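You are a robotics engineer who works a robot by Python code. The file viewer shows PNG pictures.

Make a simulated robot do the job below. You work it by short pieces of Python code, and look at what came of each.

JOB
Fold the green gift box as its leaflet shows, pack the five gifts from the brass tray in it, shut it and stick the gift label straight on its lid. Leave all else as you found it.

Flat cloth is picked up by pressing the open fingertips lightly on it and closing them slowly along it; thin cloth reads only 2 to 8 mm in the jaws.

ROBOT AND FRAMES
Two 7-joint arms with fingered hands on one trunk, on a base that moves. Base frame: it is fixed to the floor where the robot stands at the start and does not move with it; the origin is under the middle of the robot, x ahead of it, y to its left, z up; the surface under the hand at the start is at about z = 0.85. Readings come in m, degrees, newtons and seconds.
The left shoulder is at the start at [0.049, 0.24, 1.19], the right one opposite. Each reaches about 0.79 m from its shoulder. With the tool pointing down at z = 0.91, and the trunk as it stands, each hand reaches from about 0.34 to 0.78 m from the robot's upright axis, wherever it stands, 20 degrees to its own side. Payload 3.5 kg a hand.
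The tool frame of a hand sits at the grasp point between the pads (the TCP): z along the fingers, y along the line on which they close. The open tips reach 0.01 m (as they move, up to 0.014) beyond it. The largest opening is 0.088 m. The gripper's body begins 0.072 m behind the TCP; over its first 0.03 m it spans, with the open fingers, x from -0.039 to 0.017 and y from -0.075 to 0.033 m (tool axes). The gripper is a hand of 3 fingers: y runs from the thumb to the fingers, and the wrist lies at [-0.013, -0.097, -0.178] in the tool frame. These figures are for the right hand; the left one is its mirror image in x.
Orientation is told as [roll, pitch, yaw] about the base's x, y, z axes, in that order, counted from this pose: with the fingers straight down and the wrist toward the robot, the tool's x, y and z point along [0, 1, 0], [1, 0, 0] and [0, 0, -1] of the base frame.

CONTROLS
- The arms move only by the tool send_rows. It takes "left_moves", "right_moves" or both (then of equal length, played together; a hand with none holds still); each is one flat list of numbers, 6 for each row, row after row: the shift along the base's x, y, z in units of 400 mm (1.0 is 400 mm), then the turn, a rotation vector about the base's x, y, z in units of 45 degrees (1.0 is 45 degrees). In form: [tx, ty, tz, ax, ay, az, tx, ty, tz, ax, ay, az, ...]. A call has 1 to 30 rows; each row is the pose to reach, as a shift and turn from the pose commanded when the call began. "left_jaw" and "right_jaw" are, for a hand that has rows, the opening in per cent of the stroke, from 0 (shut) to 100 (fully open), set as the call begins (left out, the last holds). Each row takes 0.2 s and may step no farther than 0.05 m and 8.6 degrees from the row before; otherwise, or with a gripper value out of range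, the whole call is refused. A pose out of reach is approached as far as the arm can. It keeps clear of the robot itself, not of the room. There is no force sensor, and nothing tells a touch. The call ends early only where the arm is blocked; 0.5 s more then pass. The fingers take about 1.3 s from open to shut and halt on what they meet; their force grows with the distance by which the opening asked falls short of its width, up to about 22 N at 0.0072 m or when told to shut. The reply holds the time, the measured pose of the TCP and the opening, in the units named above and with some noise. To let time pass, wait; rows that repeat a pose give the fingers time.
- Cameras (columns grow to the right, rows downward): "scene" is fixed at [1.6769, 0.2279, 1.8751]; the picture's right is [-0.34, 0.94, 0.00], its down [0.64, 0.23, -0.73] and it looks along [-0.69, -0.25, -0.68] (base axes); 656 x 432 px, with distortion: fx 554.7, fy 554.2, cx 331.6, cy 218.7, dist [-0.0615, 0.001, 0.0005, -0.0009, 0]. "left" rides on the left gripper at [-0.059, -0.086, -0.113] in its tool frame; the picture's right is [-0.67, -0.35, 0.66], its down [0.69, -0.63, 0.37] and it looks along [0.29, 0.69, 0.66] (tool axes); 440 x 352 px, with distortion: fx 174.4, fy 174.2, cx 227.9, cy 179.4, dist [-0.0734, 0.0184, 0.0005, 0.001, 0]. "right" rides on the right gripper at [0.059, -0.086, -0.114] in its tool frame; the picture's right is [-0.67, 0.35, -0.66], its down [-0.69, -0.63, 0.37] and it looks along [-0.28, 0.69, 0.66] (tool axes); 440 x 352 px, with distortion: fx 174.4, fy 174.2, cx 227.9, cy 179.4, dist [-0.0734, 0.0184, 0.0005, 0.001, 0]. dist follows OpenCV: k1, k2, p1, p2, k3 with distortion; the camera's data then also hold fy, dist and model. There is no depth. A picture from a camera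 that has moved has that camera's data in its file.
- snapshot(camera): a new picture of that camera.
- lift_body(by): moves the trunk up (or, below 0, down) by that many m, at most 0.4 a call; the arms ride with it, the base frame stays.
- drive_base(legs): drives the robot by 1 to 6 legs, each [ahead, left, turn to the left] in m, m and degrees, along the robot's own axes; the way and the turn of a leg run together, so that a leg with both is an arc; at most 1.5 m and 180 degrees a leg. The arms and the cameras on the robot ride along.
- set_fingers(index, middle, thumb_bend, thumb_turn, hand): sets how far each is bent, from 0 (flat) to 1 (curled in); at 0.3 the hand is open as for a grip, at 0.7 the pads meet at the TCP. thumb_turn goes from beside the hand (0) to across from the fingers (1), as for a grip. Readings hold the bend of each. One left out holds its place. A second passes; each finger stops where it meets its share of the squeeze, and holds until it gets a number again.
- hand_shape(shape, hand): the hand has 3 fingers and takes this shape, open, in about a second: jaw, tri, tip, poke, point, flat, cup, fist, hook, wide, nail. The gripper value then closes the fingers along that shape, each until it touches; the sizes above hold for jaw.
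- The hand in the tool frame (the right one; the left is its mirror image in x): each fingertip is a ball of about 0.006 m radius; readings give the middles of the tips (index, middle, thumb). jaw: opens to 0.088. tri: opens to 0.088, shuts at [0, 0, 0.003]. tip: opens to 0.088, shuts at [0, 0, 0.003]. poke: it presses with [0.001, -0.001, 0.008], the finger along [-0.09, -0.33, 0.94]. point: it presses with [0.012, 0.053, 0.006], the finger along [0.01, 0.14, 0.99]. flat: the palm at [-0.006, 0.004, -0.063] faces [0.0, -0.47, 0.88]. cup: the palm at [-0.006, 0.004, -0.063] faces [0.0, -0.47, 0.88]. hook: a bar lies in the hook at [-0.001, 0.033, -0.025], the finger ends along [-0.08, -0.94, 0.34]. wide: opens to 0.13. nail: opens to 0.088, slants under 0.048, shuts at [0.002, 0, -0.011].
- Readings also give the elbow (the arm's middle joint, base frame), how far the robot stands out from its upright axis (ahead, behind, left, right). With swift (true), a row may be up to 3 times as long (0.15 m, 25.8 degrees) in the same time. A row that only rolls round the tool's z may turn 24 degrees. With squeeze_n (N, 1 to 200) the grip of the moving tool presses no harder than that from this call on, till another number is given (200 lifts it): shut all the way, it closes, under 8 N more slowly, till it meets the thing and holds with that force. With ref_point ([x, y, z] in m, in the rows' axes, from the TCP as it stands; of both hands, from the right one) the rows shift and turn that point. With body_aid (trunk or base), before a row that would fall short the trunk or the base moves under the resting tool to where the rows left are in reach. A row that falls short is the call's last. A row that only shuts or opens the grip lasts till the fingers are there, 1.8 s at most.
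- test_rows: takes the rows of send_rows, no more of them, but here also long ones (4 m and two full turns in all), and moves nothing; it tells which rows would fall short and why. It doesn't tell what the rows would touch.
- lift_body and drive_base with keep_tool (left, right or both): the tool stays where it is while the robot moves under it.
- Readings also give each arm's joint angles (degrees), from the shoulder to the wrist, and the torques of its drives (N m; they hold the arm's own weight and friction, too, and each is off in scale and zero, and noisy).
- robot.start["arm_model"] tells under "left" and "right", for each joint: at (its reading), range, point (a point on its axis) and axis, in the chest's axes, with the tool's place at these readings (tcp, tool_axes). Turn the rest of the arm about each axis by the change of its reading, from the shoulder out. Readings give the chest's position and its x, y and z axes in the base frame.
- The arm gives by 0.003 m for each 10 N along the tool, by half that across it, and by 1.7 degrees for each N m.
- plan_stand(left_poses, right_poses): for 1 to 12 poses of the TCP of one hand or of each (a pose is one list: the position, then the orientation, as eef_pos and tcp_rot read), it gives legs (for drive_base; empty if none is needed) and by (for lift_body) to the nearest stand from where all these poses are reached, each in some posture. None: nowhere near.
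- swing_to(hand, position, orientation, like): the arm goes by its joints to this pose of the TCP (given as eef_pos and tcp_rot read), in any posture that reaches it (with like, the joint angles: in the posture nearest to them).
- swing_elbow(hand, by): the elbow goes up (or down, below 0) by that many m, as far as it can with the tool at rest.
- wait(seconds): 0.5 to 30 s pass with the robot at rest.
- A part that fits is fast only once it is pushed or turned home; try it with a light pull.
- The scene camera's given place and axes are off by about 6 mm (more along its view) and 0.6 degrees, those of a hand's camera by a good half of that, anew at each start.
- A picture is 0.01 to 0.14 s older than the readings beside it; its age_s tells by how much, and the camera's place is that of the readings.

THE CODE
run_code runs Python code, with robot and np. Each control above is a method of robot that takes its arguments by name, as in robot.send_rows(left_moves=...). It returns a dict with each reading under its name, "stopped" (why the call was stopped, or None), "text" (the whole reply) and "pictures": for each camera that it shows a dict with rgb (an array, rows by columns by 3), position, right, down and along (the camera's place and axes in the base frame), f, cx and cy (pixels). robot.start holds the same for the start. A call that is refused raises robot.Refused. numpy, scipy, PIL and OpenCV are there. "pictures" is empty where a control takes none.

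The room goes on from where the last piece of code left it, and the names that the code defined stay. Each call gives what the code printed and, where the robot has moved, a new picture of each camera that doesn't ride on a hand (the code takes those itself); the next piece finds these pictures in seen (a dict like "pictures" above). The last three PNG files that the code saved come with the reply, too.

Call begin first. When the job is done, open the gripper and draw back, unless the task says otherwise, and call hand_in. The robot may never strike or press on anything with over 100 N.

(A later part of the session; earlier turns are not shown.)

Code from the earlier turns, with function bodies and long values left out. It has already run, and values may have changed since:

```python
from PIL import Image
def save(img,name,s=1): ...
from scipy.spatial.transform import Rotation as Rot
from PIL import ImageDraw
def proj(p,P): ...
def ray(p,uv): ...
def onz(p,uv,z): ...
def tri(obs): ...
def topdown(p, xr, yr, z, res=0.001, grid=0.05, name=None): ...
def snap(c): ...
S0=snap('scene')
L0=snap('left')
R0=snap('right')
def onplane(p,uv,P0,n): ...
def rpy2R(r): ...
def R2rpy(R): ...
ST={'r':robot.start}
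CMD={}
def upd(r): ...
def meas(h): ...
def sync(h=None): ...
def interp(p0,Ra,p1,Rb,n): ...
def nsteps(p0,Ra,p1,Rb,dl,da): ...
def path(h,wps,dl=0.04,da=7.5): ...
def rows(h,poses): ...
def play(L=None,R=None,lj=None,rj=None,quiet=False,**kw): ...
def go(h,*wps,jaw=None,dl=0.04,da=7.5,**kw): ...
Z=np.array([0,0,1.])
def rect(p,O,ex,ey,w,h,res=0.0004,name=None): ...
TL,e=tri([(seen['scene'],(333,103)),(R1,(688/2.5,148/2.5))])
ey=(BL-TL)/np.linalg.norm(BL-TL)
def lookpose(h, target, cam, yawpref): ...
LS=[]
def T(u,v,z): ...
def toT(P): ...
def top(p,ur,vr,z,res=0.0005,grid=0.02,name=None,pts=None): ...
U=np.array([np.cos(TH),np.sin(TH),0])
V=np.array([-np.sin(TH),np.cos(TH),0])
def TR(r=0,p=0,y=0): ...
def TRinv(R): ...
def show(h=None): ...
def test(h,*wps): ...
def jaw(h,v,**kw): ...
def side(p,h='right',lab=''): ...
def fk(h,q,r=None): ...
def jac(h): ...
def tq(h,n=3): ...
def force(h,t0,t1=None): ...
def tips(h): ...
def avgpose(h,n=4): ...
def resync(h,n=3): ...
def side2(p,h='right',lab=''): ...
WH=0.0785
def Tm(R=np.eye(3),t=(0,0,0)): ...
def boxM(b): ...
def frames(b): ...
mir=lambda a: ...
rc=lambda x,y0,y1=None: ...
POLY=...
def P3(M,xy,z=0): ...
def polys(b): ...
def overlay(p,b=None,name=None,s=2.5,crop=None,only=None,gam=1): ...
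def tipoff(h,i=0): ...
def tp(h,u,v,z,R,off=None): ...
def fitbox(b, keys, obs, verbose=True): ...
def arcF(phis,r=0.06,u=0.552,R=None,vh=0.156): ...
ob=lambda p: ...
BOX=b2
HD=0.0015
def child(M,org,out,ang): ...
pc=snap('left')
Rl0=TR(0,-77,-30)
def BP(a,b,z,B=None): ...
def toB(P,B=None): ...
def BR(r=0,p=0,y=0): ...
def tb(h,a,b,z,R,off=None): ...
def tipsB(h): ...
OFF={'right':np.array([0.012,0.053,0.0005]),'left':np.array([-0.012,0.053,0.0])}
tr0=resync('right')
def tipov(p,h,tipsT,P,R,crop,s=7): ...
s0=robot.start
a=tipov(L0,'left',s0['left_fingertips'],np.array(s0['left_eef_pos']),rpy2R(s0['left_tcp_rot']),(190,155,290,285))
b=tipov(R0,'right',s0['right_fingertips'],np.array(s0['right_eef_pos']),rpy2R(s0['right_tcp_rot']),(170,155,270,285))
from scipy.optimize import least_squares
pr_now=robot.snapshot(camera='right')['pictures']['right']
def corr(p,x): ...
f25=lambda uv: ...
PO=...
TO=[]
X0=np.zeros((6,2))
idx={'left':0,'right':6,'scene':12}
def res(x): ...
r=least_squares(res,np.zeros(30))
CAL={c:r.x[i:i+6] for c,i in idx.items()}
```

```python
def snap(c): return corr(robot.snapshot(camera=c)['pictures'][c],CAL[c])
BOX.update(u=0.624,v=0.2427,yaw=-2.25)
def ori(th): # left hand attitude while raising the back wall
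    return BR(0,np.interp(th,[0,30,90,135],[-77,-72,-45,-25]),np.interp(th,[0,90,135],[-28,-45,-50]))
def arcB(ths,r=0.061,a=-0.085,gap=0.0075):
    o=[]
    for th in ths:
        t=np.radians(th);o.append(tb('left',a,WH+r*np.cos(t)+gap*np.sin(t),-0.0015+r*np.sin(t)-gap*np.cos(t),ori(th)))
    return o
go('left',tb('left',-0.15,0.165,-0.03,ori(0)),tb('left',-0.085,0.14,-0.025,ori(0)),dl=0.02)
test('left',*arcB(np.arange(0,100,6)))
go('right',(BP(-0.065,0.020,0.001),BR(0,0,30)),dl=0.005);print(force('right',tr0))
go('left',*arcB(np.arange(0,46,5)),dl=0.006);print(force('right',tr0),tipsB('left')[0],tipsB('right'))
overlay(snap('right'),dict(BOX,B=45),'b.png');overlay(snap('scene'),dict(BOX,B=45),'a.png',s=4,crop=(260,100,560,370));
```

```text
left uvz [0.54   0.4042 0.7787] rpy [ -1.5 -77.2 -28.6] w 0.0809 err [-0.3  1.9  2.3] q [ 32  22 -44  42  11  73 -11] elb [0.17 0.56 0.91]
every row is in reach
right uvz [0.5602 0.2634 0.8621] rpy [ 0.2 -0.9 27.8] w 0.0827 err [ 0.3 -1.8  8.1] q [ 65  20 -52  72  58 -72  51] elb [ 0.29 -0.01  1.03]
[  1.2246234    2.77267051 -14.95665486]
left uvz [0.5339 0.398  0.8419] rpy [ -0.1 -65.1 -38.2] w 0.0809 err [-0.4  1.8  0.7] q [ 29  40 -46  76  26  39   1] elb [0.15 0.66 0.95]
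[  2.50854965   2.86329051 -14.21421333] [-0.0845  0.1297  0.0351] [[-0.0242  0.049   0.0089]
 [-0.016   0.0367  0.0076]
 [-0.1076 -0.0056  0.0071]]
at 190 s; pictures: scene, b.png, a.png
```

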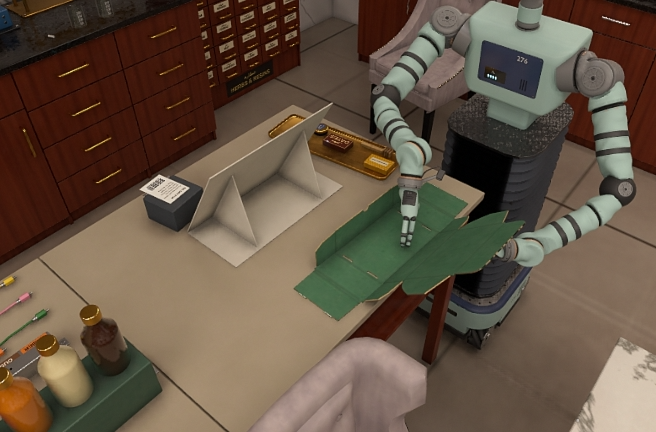

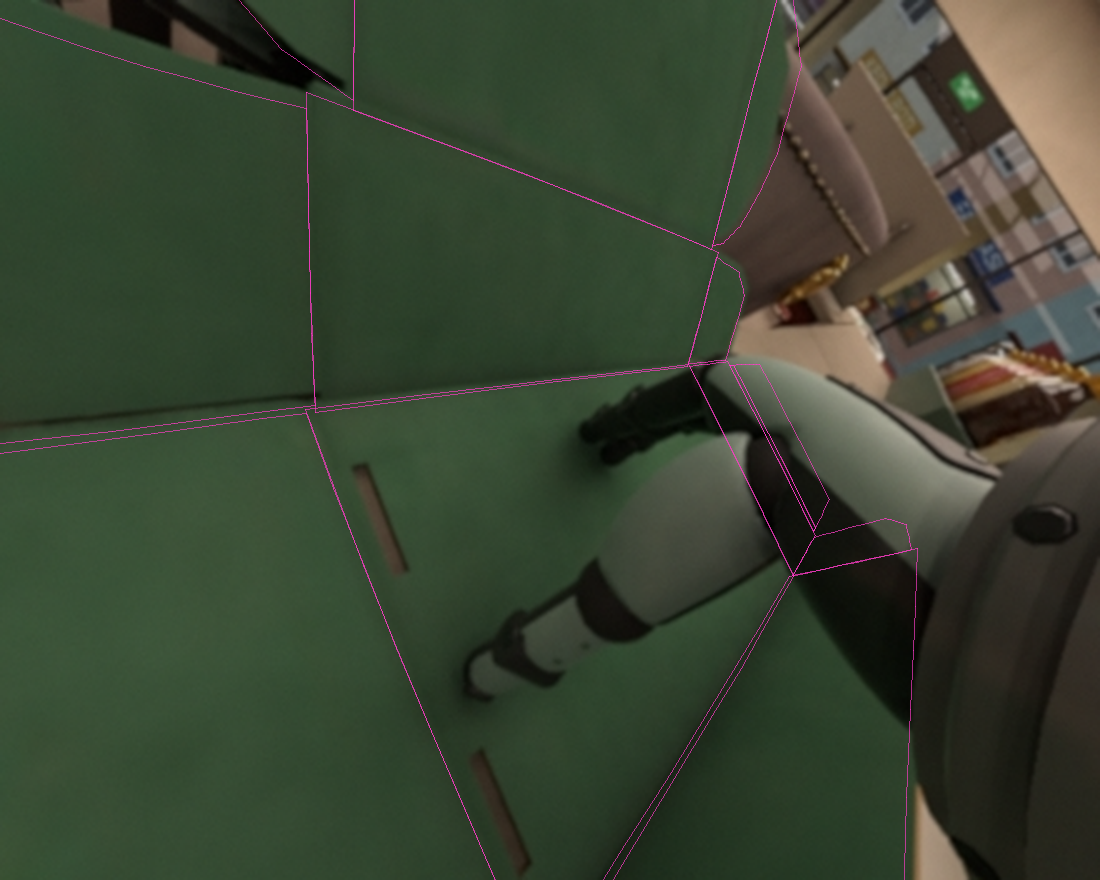

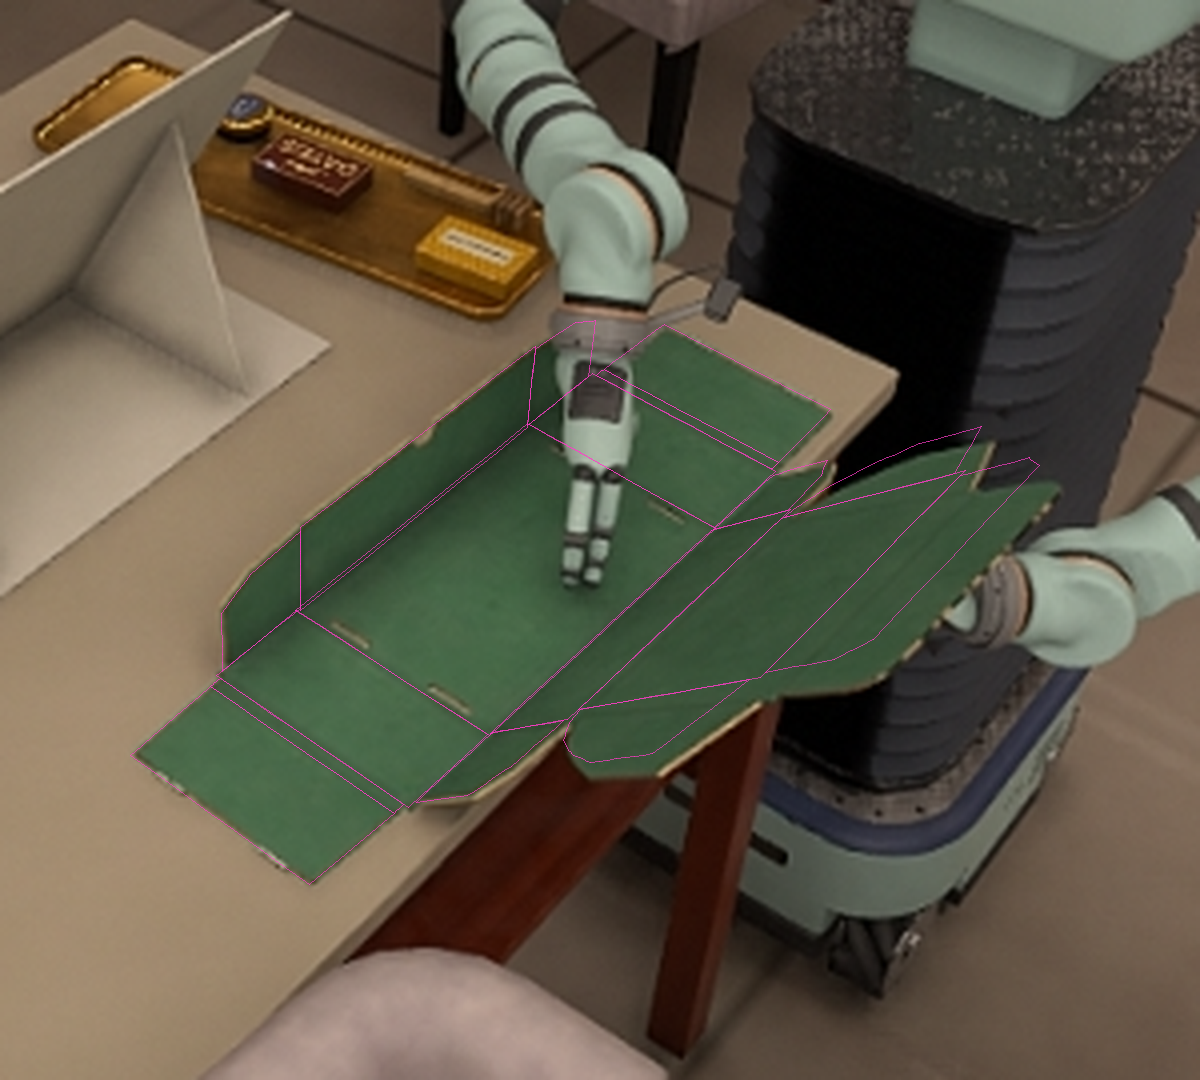

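```python
go('left',*arcB(np.arange(48,99,5)),dl=0.006);print(force('right',tr0),tipsB('left')[0],tipsB('right'))
overlay(snap('scene'),dict(BOX,B=95),'a.png',s=4,crop=(260,100,560,370));
go('left',*arcB([85,75,65,55,45]),dl=0.012)
overlay(snap('scene'),dict(BOX,B=55),'b.png',s=4,crop=(260,100,560,370));
```

```text
left uvz [0.524  0.365  0.8798] rpy [  0.1 -41.8 -47.5] w 0.0 err [-0.6  3.9  1.9] q [ 44  54 -58  94  39   4  21] elb [0.2  0.69 1.03]
[  1.42943538   4.2727158  -14.65711186] [-0.0843  0.0815  0.0638] [[-0.024   0.0488  0.0091]
 [-0.0158  0.0365  0.0079]
 [-0.1075 -0.0063  0.0072]]
left uvz [0.534  0.397  0.8415] rpy [ -0.5 -65.1 -38. ] w 0.0804 err [-0.3  0.9  0.3] q [ 29  40 -46  76  25  39   2] elb [0.15 0.65 0.95]
at 194 s; pictures: scene, a.png, b.png
```

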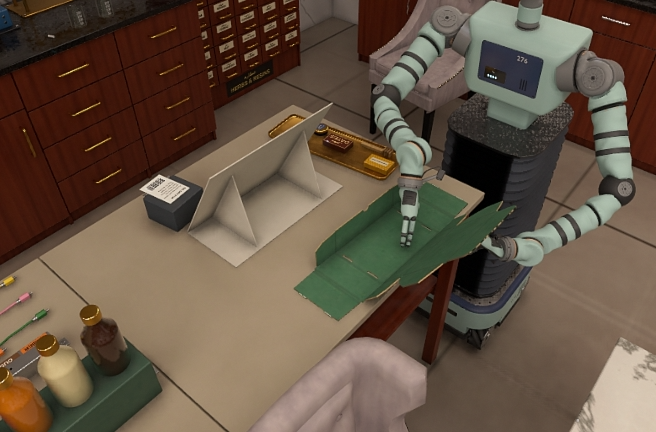

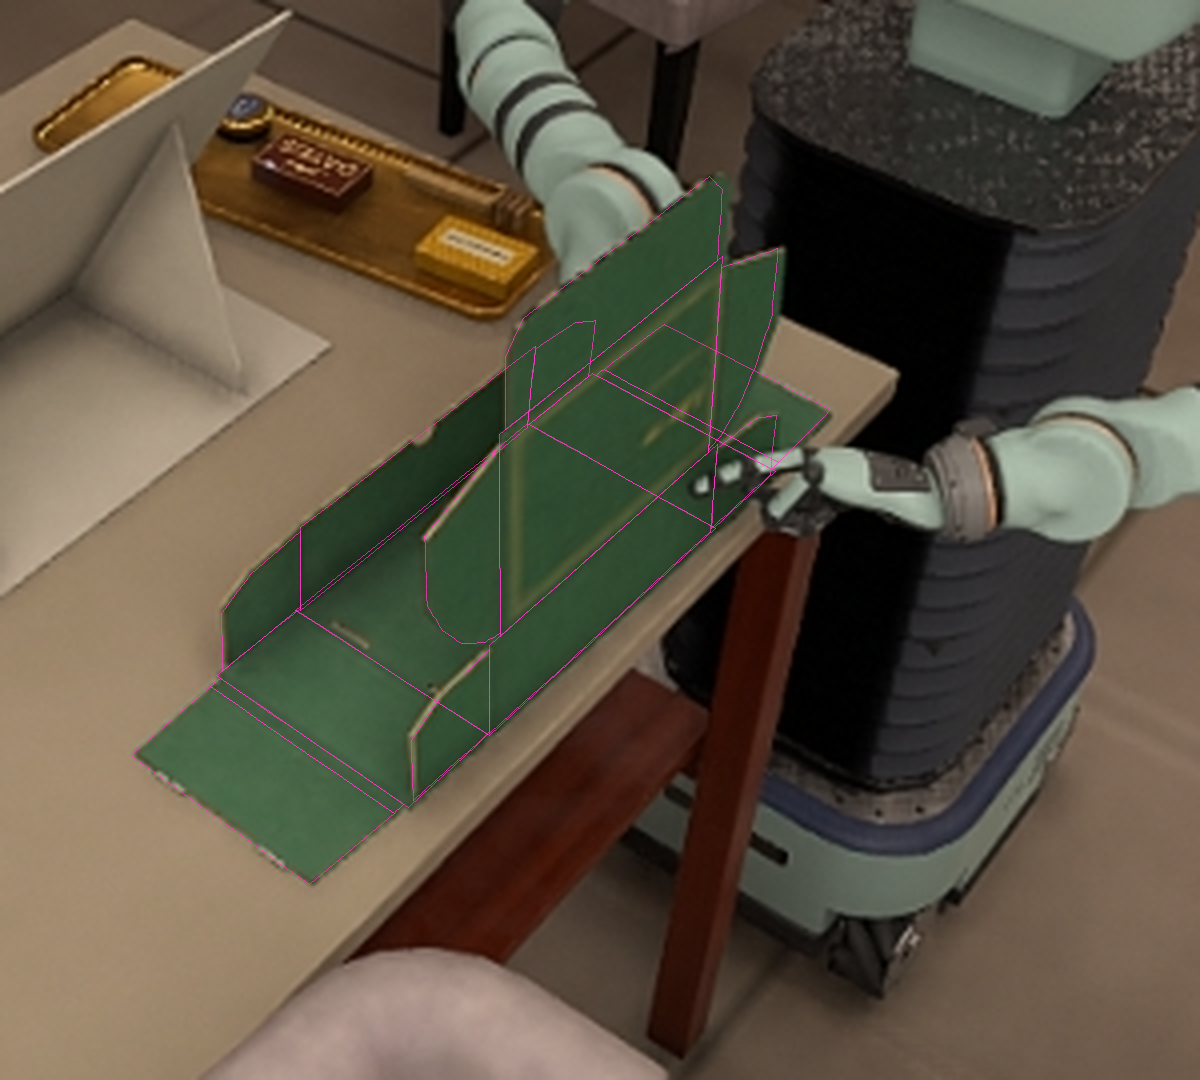

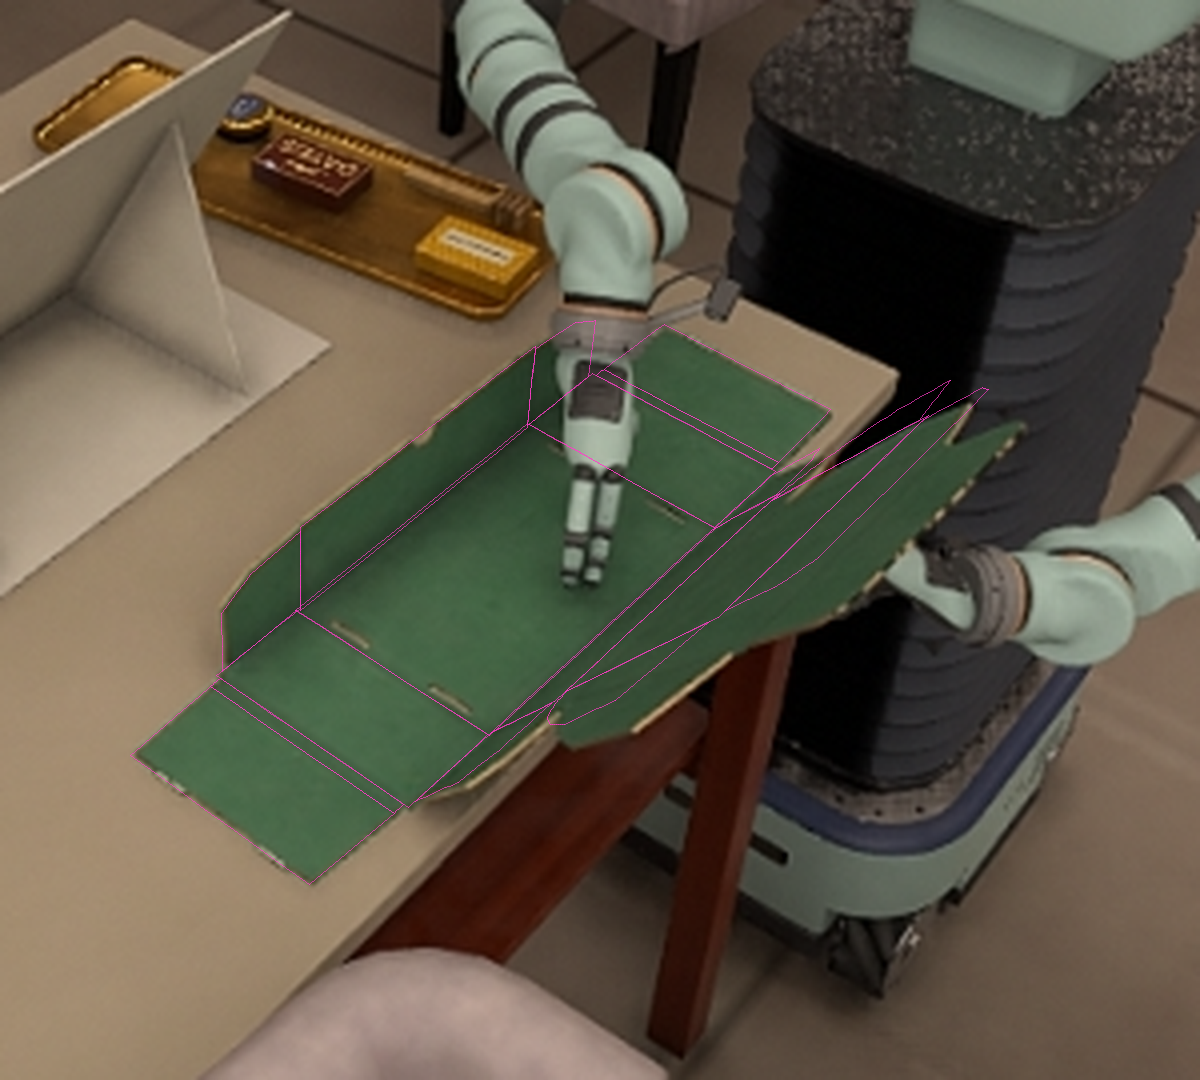

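```python
def chain(pts):
    o=[]
    for (a,b) in zip(pts[:-1],pts[1:]):
        a=np.array(a,float);b=np.array(b,float);n=max(2,int(np.linalg.norm(a[:3]-b[:3])/5)+1)
        o+=list(np.linspace(a,b,n))
    return o
BODY={'wrist':chain([(-13,-97,-178,48),(-10,-70,-142,38),(-9,-56,-122,34)]),'palm':chain([(-12,-40,-102,18),(-12,-10,-86,14),(-11,25,-66,9)])+chain([(0,-40,-102,18),(4,-10,-86,14),(6,25,-66,9)]),
 'cam':chain([(59,-86,-114,20),(66,-96,-124,18)])+chain([(55,-86,-125,10),(15,-68,-135,10)])}
SH={'point':dict(i=[(6,25,-66,7),(9,41,-34,7),(11,49,-13,6),(12,53,0.5,6)],m=[(-11,25,-66,7),(-9,22,-27,7),(-8,2,-25,6),(-7,-7,-44,6)],t=[(3,-22,-75,14),(8,-15,-45,11),(13,10,-22,7),(15,29,-24,6)]),
 'flat':dict(i=[(6,25,-66,7),(8,52,-42,7),(9,77,-16,6)],m=[(-11,25,-66,7),(-10,56,-38,7),(-9,84,-9,6)],t=[(8,-20,-75,14),(22,12,-55,10),(34,47,-39,6)]),
 'jaw':dict(i=[(6,25,-66,7),(6,39,-33,7),(5,46,-12,6),(5,49,2,6)],m=[(-11,25,-66,7),(-10,49,-36,7),(-9,51,-12,6),(-9,50,3,6)],t=[(2,-28,-75,14),(1,-37,-43,11),(0,-46,-18,7),(0,-50,1,6)]),
 'shut':dict(i=[(6,25,-66,7),(6,15,-31,7),(5,7,-11,6),(5,0,3,6)],m=[(-11,25,-66,7),(-10,27,-28,7),(-10,13,-9,6),(-10,2,2,6)],t=[(2,-24,-75,14),(1,-22,-42,11),(0,-10,-16,7),(-1,-2,1,6)]),
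 'poke':dict(i=[(6,25,-66,7),(5,18,-31,7),(3,9,-11,6),(2,2,3,6)],m=[(-11,25,-66,7),(-9,26,-28,7),(-8,6,-20,6),(-8,-2,-34,6)],t=[(2,-27,-75,14),(4,-34,-42,11),(7,-14,-20,7),(9,1,-33,6)])}
def spheres(h,shape,P,R):
    parts=dict(BODY);parts.update({k:chain(v) for k,v in SH[shape].items()});o={}
    for k,v in parts.items():
        A=np.array(v)*0.001
        if h=='left':A[:,0]*=-1
        o[k]=(P+A[:,:3]@R.T,A[:,3])
    return o
def pdist(M,poly,X):
    L=(X-M[:3,3])@M[:3,:3];q=L[:,:2];z=L[:,2]+HD
    a=poly;b=np.roll(poly,-1,0);e=b-a
    w=q[:,None]-a[None];t=np.clip((w*e).sum(-1)/(e*e).sum(-1),0,1);d=np.linalg.norm(w-t[...,None]*e,axis=-1).min(1)
    cr=e[None,:,0]*w[...,1]-e[None,:,1]*w[...,0];ins=(cr>=0).all(1)|(cr<=0).all(1)
    return np.hypot(np.where(ins,0,d),z)-HD
def boxd(X,lo,hi):
    Q=np.c_[X@U,X@V,X[:,2]];d=np.maximum(np.maximum(np.array(lo)-Q,Q-np.array(hi)),0);return np.linalg.norm(d,axis=1)
ML=Tm(np.array([U,ey,np.cross(U,ey)]).T,TL)
def envd(X):
    o={'table':boxd(X,(0.287,-0.40,0.82),(2,0.342,0.85)),'tray':boxd(X,(0.27,-0.35,0.85),(0.435,0.088,0.885)),'leaf':pdist(ML,np.array([(0,0),(0.44,0),(0.44,0.31),(0,0.31)]),X)}
    for u in (0.60,0.85):
        o['rib%.1f'%u]=pdist(Tm(np.array([V,Z,U]).T,T(u,0,0.85)),np.array([(0.012,0),(-0.055,0.19),(-0.17,0)]),X)
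    return o
def clear(h,shape,pose,b,thr=0.012,skip=(),env=True):
    f=frames(b);o=[]
    for k,(X,r) in spheres(h,shape,*pose).items():
        D={n:pdist(f[n],POLY[n],X) for n in POLY}
        if env:D.update(envd(X))
        for n,d in D.items():
            m=(d-r).min()
            if m<thr and n not in skip and (k,n) not in skip:o.append((k,n,round(m*1000)))
    return o
def hh(sa,pa_,sb,pb_):
    A=spheres('left',sa,*pa_);Bq=spheres('right',sb,*pb_);best=(1,)
    for k,(X,r) in A.items():
        for l,(Y,s) in Bq.items():
            d=(np.linalg.norm(X[:,None]-Y[None],axis=-1)-r[:,None]-s[None]).min()
            if d<best[0]:best=(round(d,3),k,l)
    return best
BOX['B']=48
MF=np.array([-0.0094,0.0836,-0.0092])
for pitch,roll,yaw,bb in [(-15,-8,0,-0.04),(-15,0,0,-0.04),(-10,-8,0,-0.04),(-15,-8,5,-0.03)]:
    ps=tb('right',-0.085,bb,0.006,BR(roll,pitch,yaw),MF)
    print(pitch,roll,yaw,bb,clear('right','flat',ps,dict(BOX,B=138),0.015),hh('point',arcB([140])[0],'flat',ps))
print(clear('left','point',arcB([140])[0],dict(BOX,B=136),0.015))
```

```text
-15 -8 0 -0.04 [('i', 'base', 2), ('i', 'table', 5), ('m', 'base', 0), ('m', 'table', 3), ('t', 'base', 14), ('t', 'N', 13)] (np.float64(0.044), 'i', 't')
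-15 0 0 -0.04 [('i', 'base', 5), ('i', 'table', 8), ('m', 'base', 0), ('m', 'table', 3)] (np.float64(0.045), 'i', 't')
-10 -8 0 -0.04 [('palm', 'Dn', 12), ('i', 'base', 3), ('i', 'table', 6), ('m', 'base', 0), ('m', 'table', 3)] (np.float64(0.042), 'i', 't')
-15 -8 5 -0.03 [('i', 'base', 2), ('i', 'N', 15), ('i', 'table', 5), ('m', 'base', 0), ('m', 'table', 3), ('t', 'N', 13)] (np.float64(0.044), 'i', 't')
[('i', 'B', -5), ('i', 'L', 6)]
at 194 s; pictures: none, as the robot has not moved
```

```python
go('right',(BP(-0.065,0.020,0.02),BR(0,0,30)),(BP(-0.13,0.0,0.06),BR(0,0,10)),dl=0.015,quiet=True)
upd(robot.hand_shape(shape='flat',hand='right'));print(ST['r']['right_fingertips'])
Rf=BR(-10,-15,0)
test('right',tb('right',-0.085,-0.035,0.04,Rf,MF),tb('right',-0.085,-0.035,0.0,Rf,MF))
go('right',tb('right',-0.085,-0.035,0.05,Rf,MF),tb('right',-0.085,-0.035,0.02,Rf,MF),dl=0.02)
tr0=resync('right');print(tipsB('right'))
for z in [0.005,0.001,-0.003]:
    go('right',tb('right',-0.085,-0.035,z,Rf,MF),dl=0.005,quiet=True);print(z,force('right',tr0).round(1),tipsB('right').tolist(),ST['r']['right_fingertips'])
overlay(snap('right'),BOX,'b.png');
```

```text
[[0.0101, 0.0768, -0.0155], [-0.0084, 0.0884, -0.0145], [0.0412, 0.0419, -0.038]]
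every row is in reach
right uvz [0.4609 0.2208 0.8431] rpy [ -9.9 -14.8  -2.3] w 0.0 err [ 0.8 -1.   2.1] q [  53   21  -65  101   37 -119  115] elb [ 0.25 -0.04  0.98]
resync right [ 0.8 -0.9  2.4]
[[-0.0907 -0.0167  0.0252]
 [-0.0828 -0.0353  0.0263]
 [-0.1239  0.012   0.0339]]
0.005 [ 4.   2.4 -3.3] [[-0.0914, -0.0164, 0.0066], [-0.0836, -0.0351, 0.0077], [-0.1246, 0.0122, 0.0153]] [[0.0088, 0.078, -0.0172], [-0.0094, 0.0859, -0.013], [0.0341, 0.0481, -0.0387]]
0.001 [ 0.2 -0.2 -2.8] [[-0.0922, -0.0144, 0.0048], [-0.0839, -0.0332, 0.0058], [-0.1259, 0.014, 0.0122]] [[0.0088, 0.0787, -0.0182], [-0.0095, 0.0869, -0.0139], [0.0341, 0.0481, -0.0387]]
-0.003 [ 2.3  1.1 -4.4] [[-0.0886, -0.0137, 0.0058], [-0.0829, -0.0349, 0.0043], [-0.1251, 0.0128, 0.0087]] [[0.0102, 0.0826, -0.022], [-0.0102, 0.0877, -0.0155], [0.0341, 0.0481, -0.0387]]
at 204 s; pictures: scene, b.png
```

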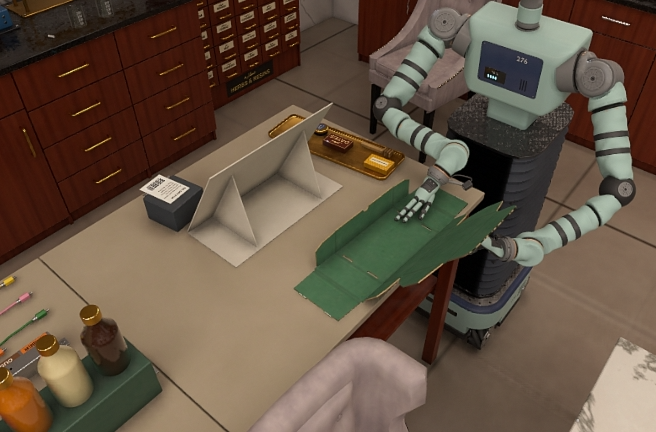

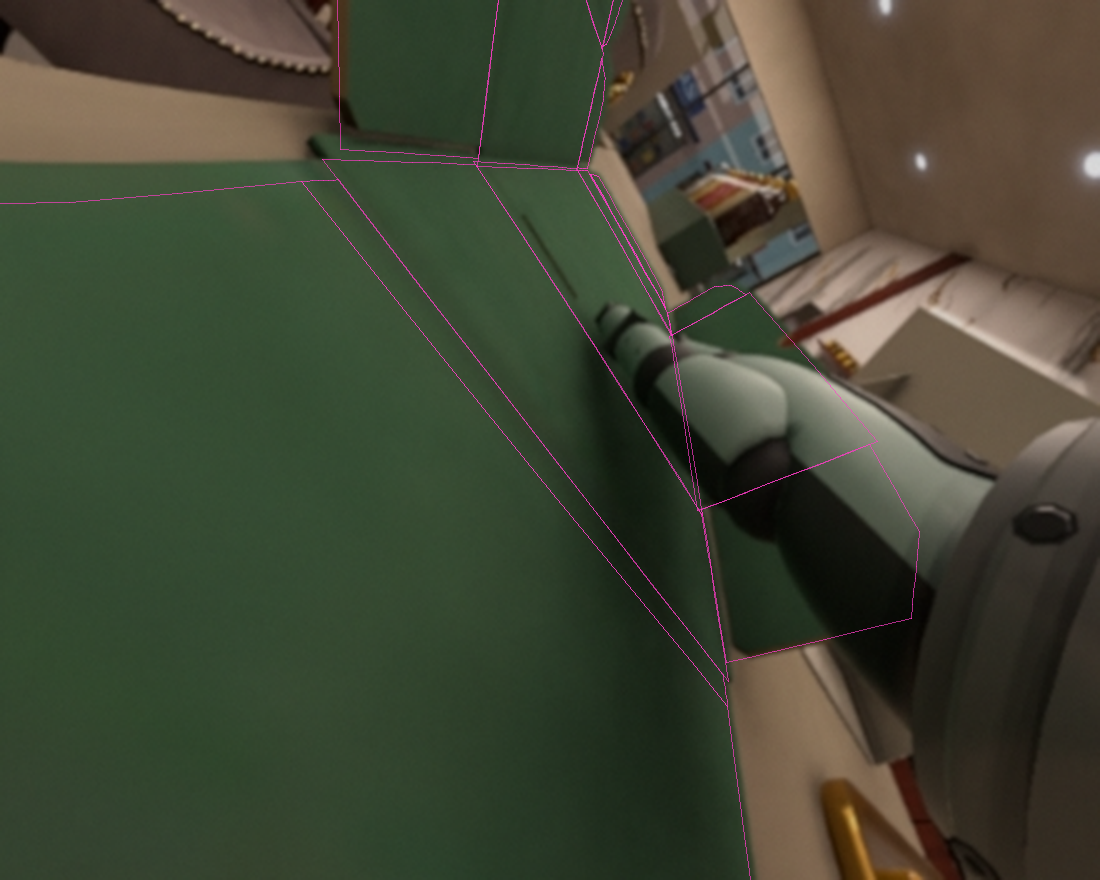

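```python
go('right',tb('right',-0.085,-0.035,-0.009,Rf,MF),dl=0.003,quiet=True);print(force('right',tr0).round(1),tipsB('right').tolist())
go('left',*arcB(np.arange(48,104,5),a=-0.09),dl=0.006);print(force('right',tr0).round(1),tipsB('left')[0],tipsB('right').tolist())
overlay(snap('scene'),dict(BOX,B=100),'a.png',s=4,crop=(260,100,560,370));overlay(snap('right'),dict(BOX,B=100),'b.png');
```

```text
[-1.1 -1.8 -5.5] [[-0.0909, -0.0142, 0.0045], [-0.0851, -0.0324, 0.0053], [-0.1269, 0.0126, 0.0065]]
left uvz [0.5197 0.3603 0.8811] rpy [ -0.3 -39.3 -48.2] w 0.0 err [0.9 3.3 2. ] q [ 46  56 -60  96  40   1  23] elb [0.2  0.7  1.04]
[-0.4  0.6 -9.6] [-0.0881  0.0765  0.0614] [[-0.091, -0.0149, 0.0036], [-0.0838, -0.0339, 0.0051], [-0.1286, 0.0122, 0.0061]]
at 208 s; pictures: scene, a.png, b.png
```

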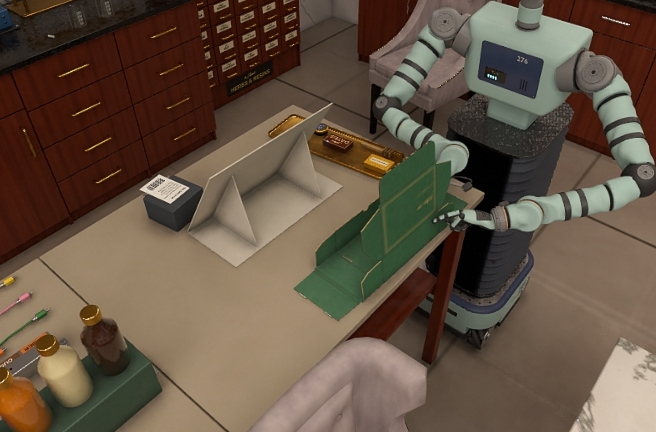

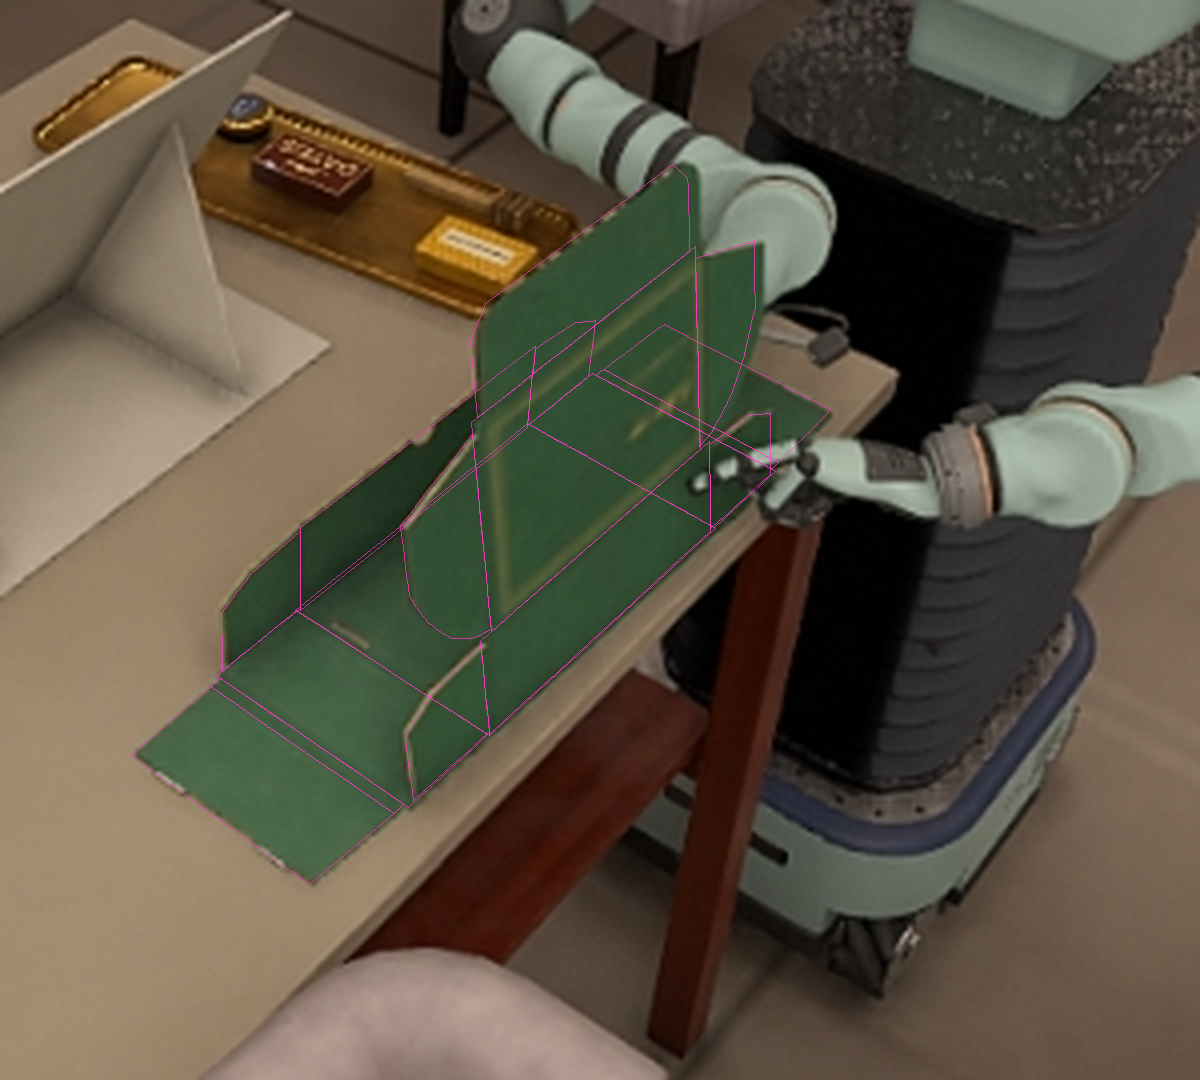

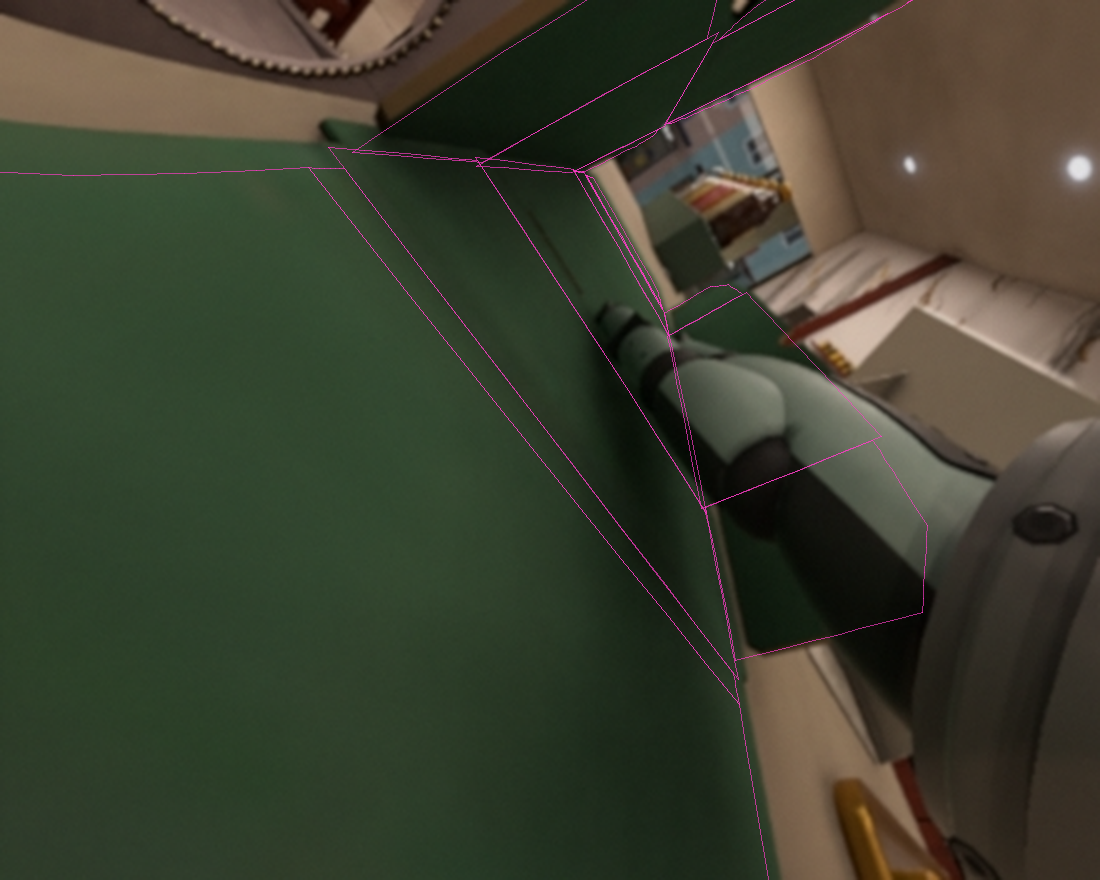

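```python
go('left',*arcB(np.arange(107,136,4),a=-0.09),dl=0.006);print(force('right',tr0).round(1),tipsB('left')[0],tipsB('right').tolist())
overlay(snap('scene'),dict(BOX,B=131),'a.png',s=4,crop=(260,100,560,370))
go('left',*arcB([125,115,105,95,85,75,68],a=-0.09),dl=0.01)
upd(robot.wait(seconds=1))
overlay(snap('scene'),dict(BOX,B=88),'b.png',s=4,crop=(260,100,560,370));overlay(snap('right'),dict(BOX,B=88),'c.png');
```

```text
left uvz [0.5154 0.3335 0.8815] rpy [ -0.1 -25.3 -51.8] w 0.0 err [-0.3  1.3  4. ] q [ 66  57 -78  97  53 -10  29] elb [0.25 0.67 1.11]
[  0.7   1.8 -13.3] [-0.0888  0.0425  0.0519] [[-0.0901, -0.0155, 0.0017], [-0.0815, -0.0346, 0.0039], [-0.1271, 0.012, 0.007]]
left uvz [0.5235 0.3863 0.8632] rpy [ -0.1 -54.8 -42.8] w 0.0806 err [-0.8  2.2  1.3] q [ 32  48 -47  88  30  20  11] elb [0.15 0.68 0.98]
at 213 s; pictures: scene, a.png, b.png, c.png
```

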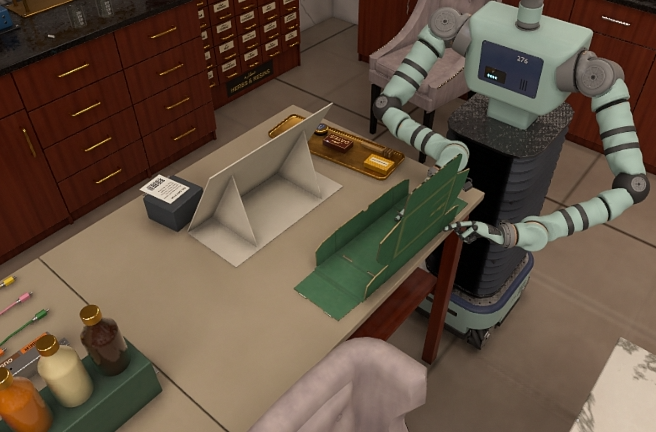

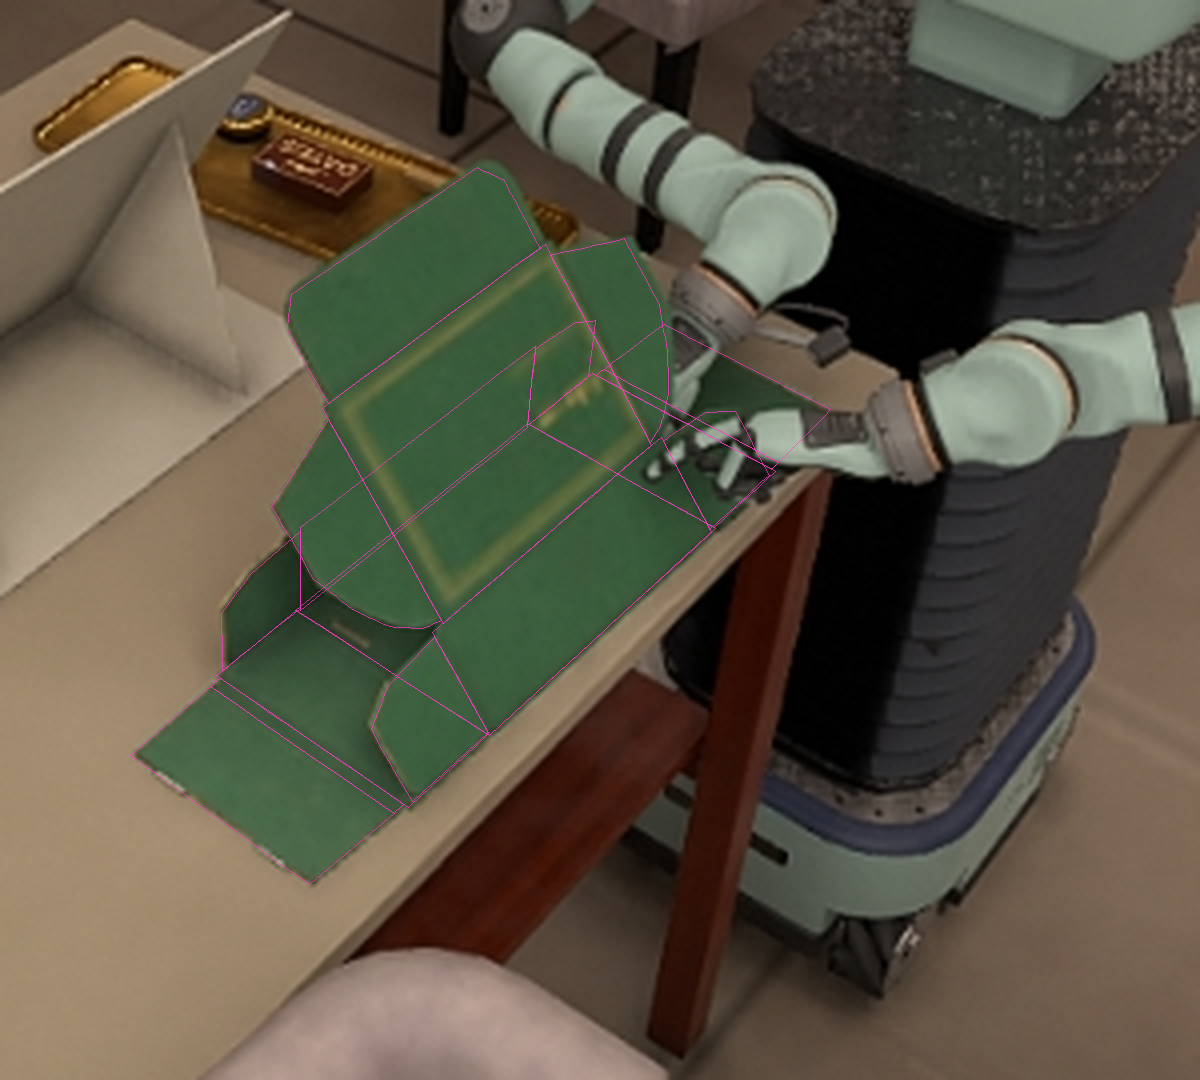

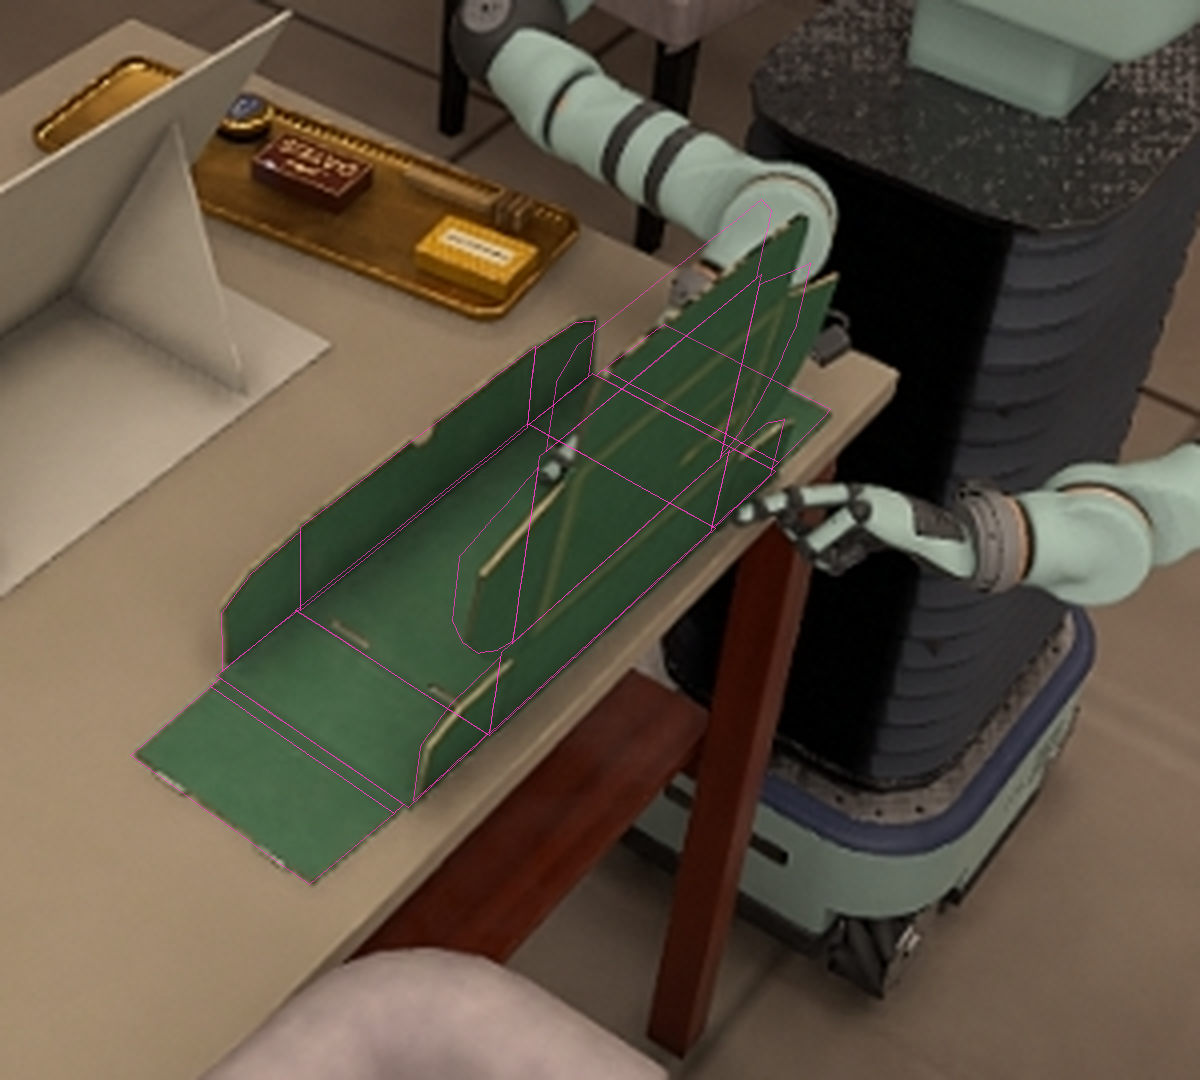

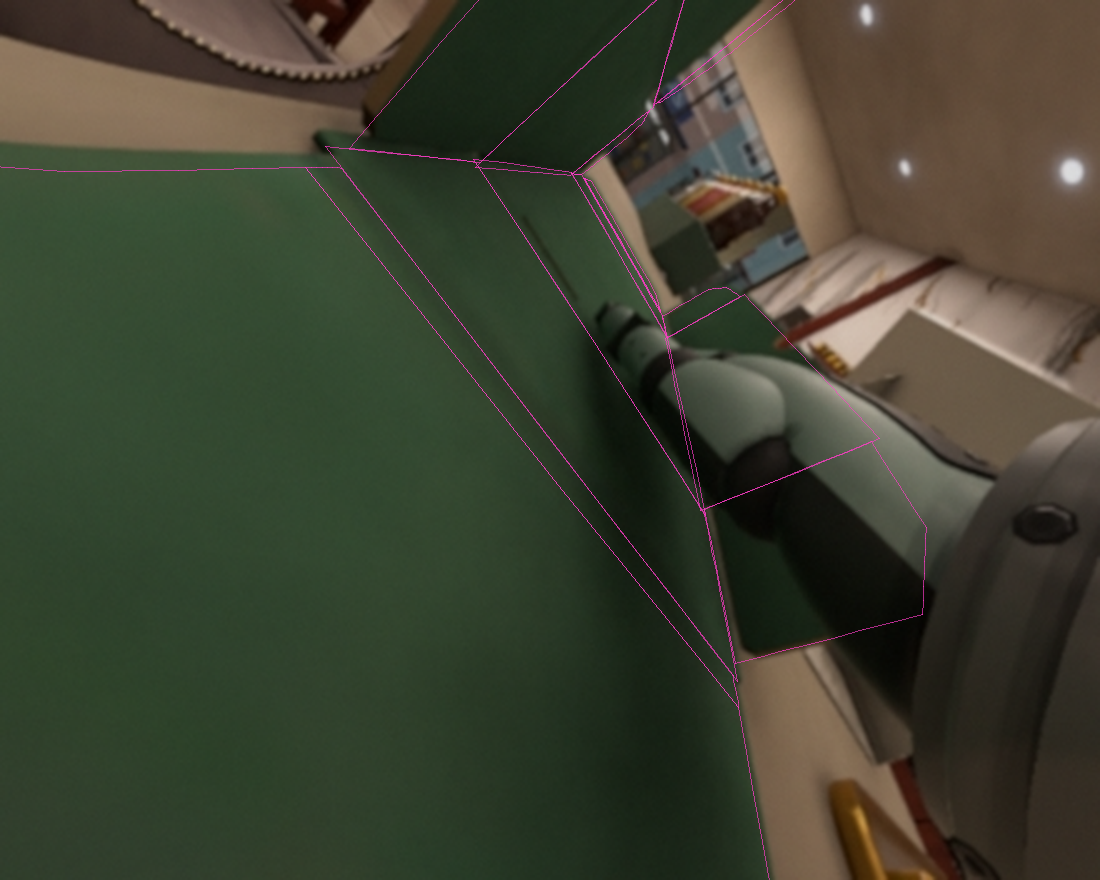

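```python
print(clear('right','flat',CMD['right'],dict(BOX,B=142),0.015,skip=('base','table')),hh('point',arcB([146],a=-0.09)[0],'flat',CMD['right']))
go('left',*arcB(list(np.arange(75,141,5))+[142.5,144.5],a=-0.09),dl=0.006);print(force('right',tr0).round(1),tipsB('left')[0],tipsB('right').tolist())
overlay(snap('scene'),dict(BOX,B=140),'a.png',s=4,crop=(260,100,560,370))
go('left',*arcB([135,125,115,105,95,85,75,70],a=-0.09),dl=0.01)
upd(robot.wait(seconds=1))
overlay(snap('scene'),dict(BOX,B=90),'b.png',s=4,crop=(260,100,560,370));
```

```text
[('i', 'N', 2), ('m', 'N', 4), ('t', 'N', -3), ('t', 'N1', 8), ('t', 'N2', 10)] (np.float64(0.042), 'i', 't')
left uvz [0.5155 0.328  0.8742] rpy [ -0.2 -25.5 -51.9] w 0.0806 err [0.  3.3 3.6] q [ 64  55 -77  96  51 -11  30] elb [0.25 0.67 1.1 ]
[  0.1   2.4 -11.4] [-0.0894  0.0376  0.0444] [[-0.0918, -0.0135, 0.0034], [-0.0833, -0.033, 0.0042], [-0.1283, 0.0136, 0.0078]]
left uvz [0.5244 0.3838 0.864 ] rpy [ -0.3 -53.8 -43.1] w 0.0806 err [0.5 1.1 0.6] q [ 32  48 -47  89  30  19  13] elb [0.16 0.68 0.98]
at 220 s; pictures: scene, a.png, b.png
```

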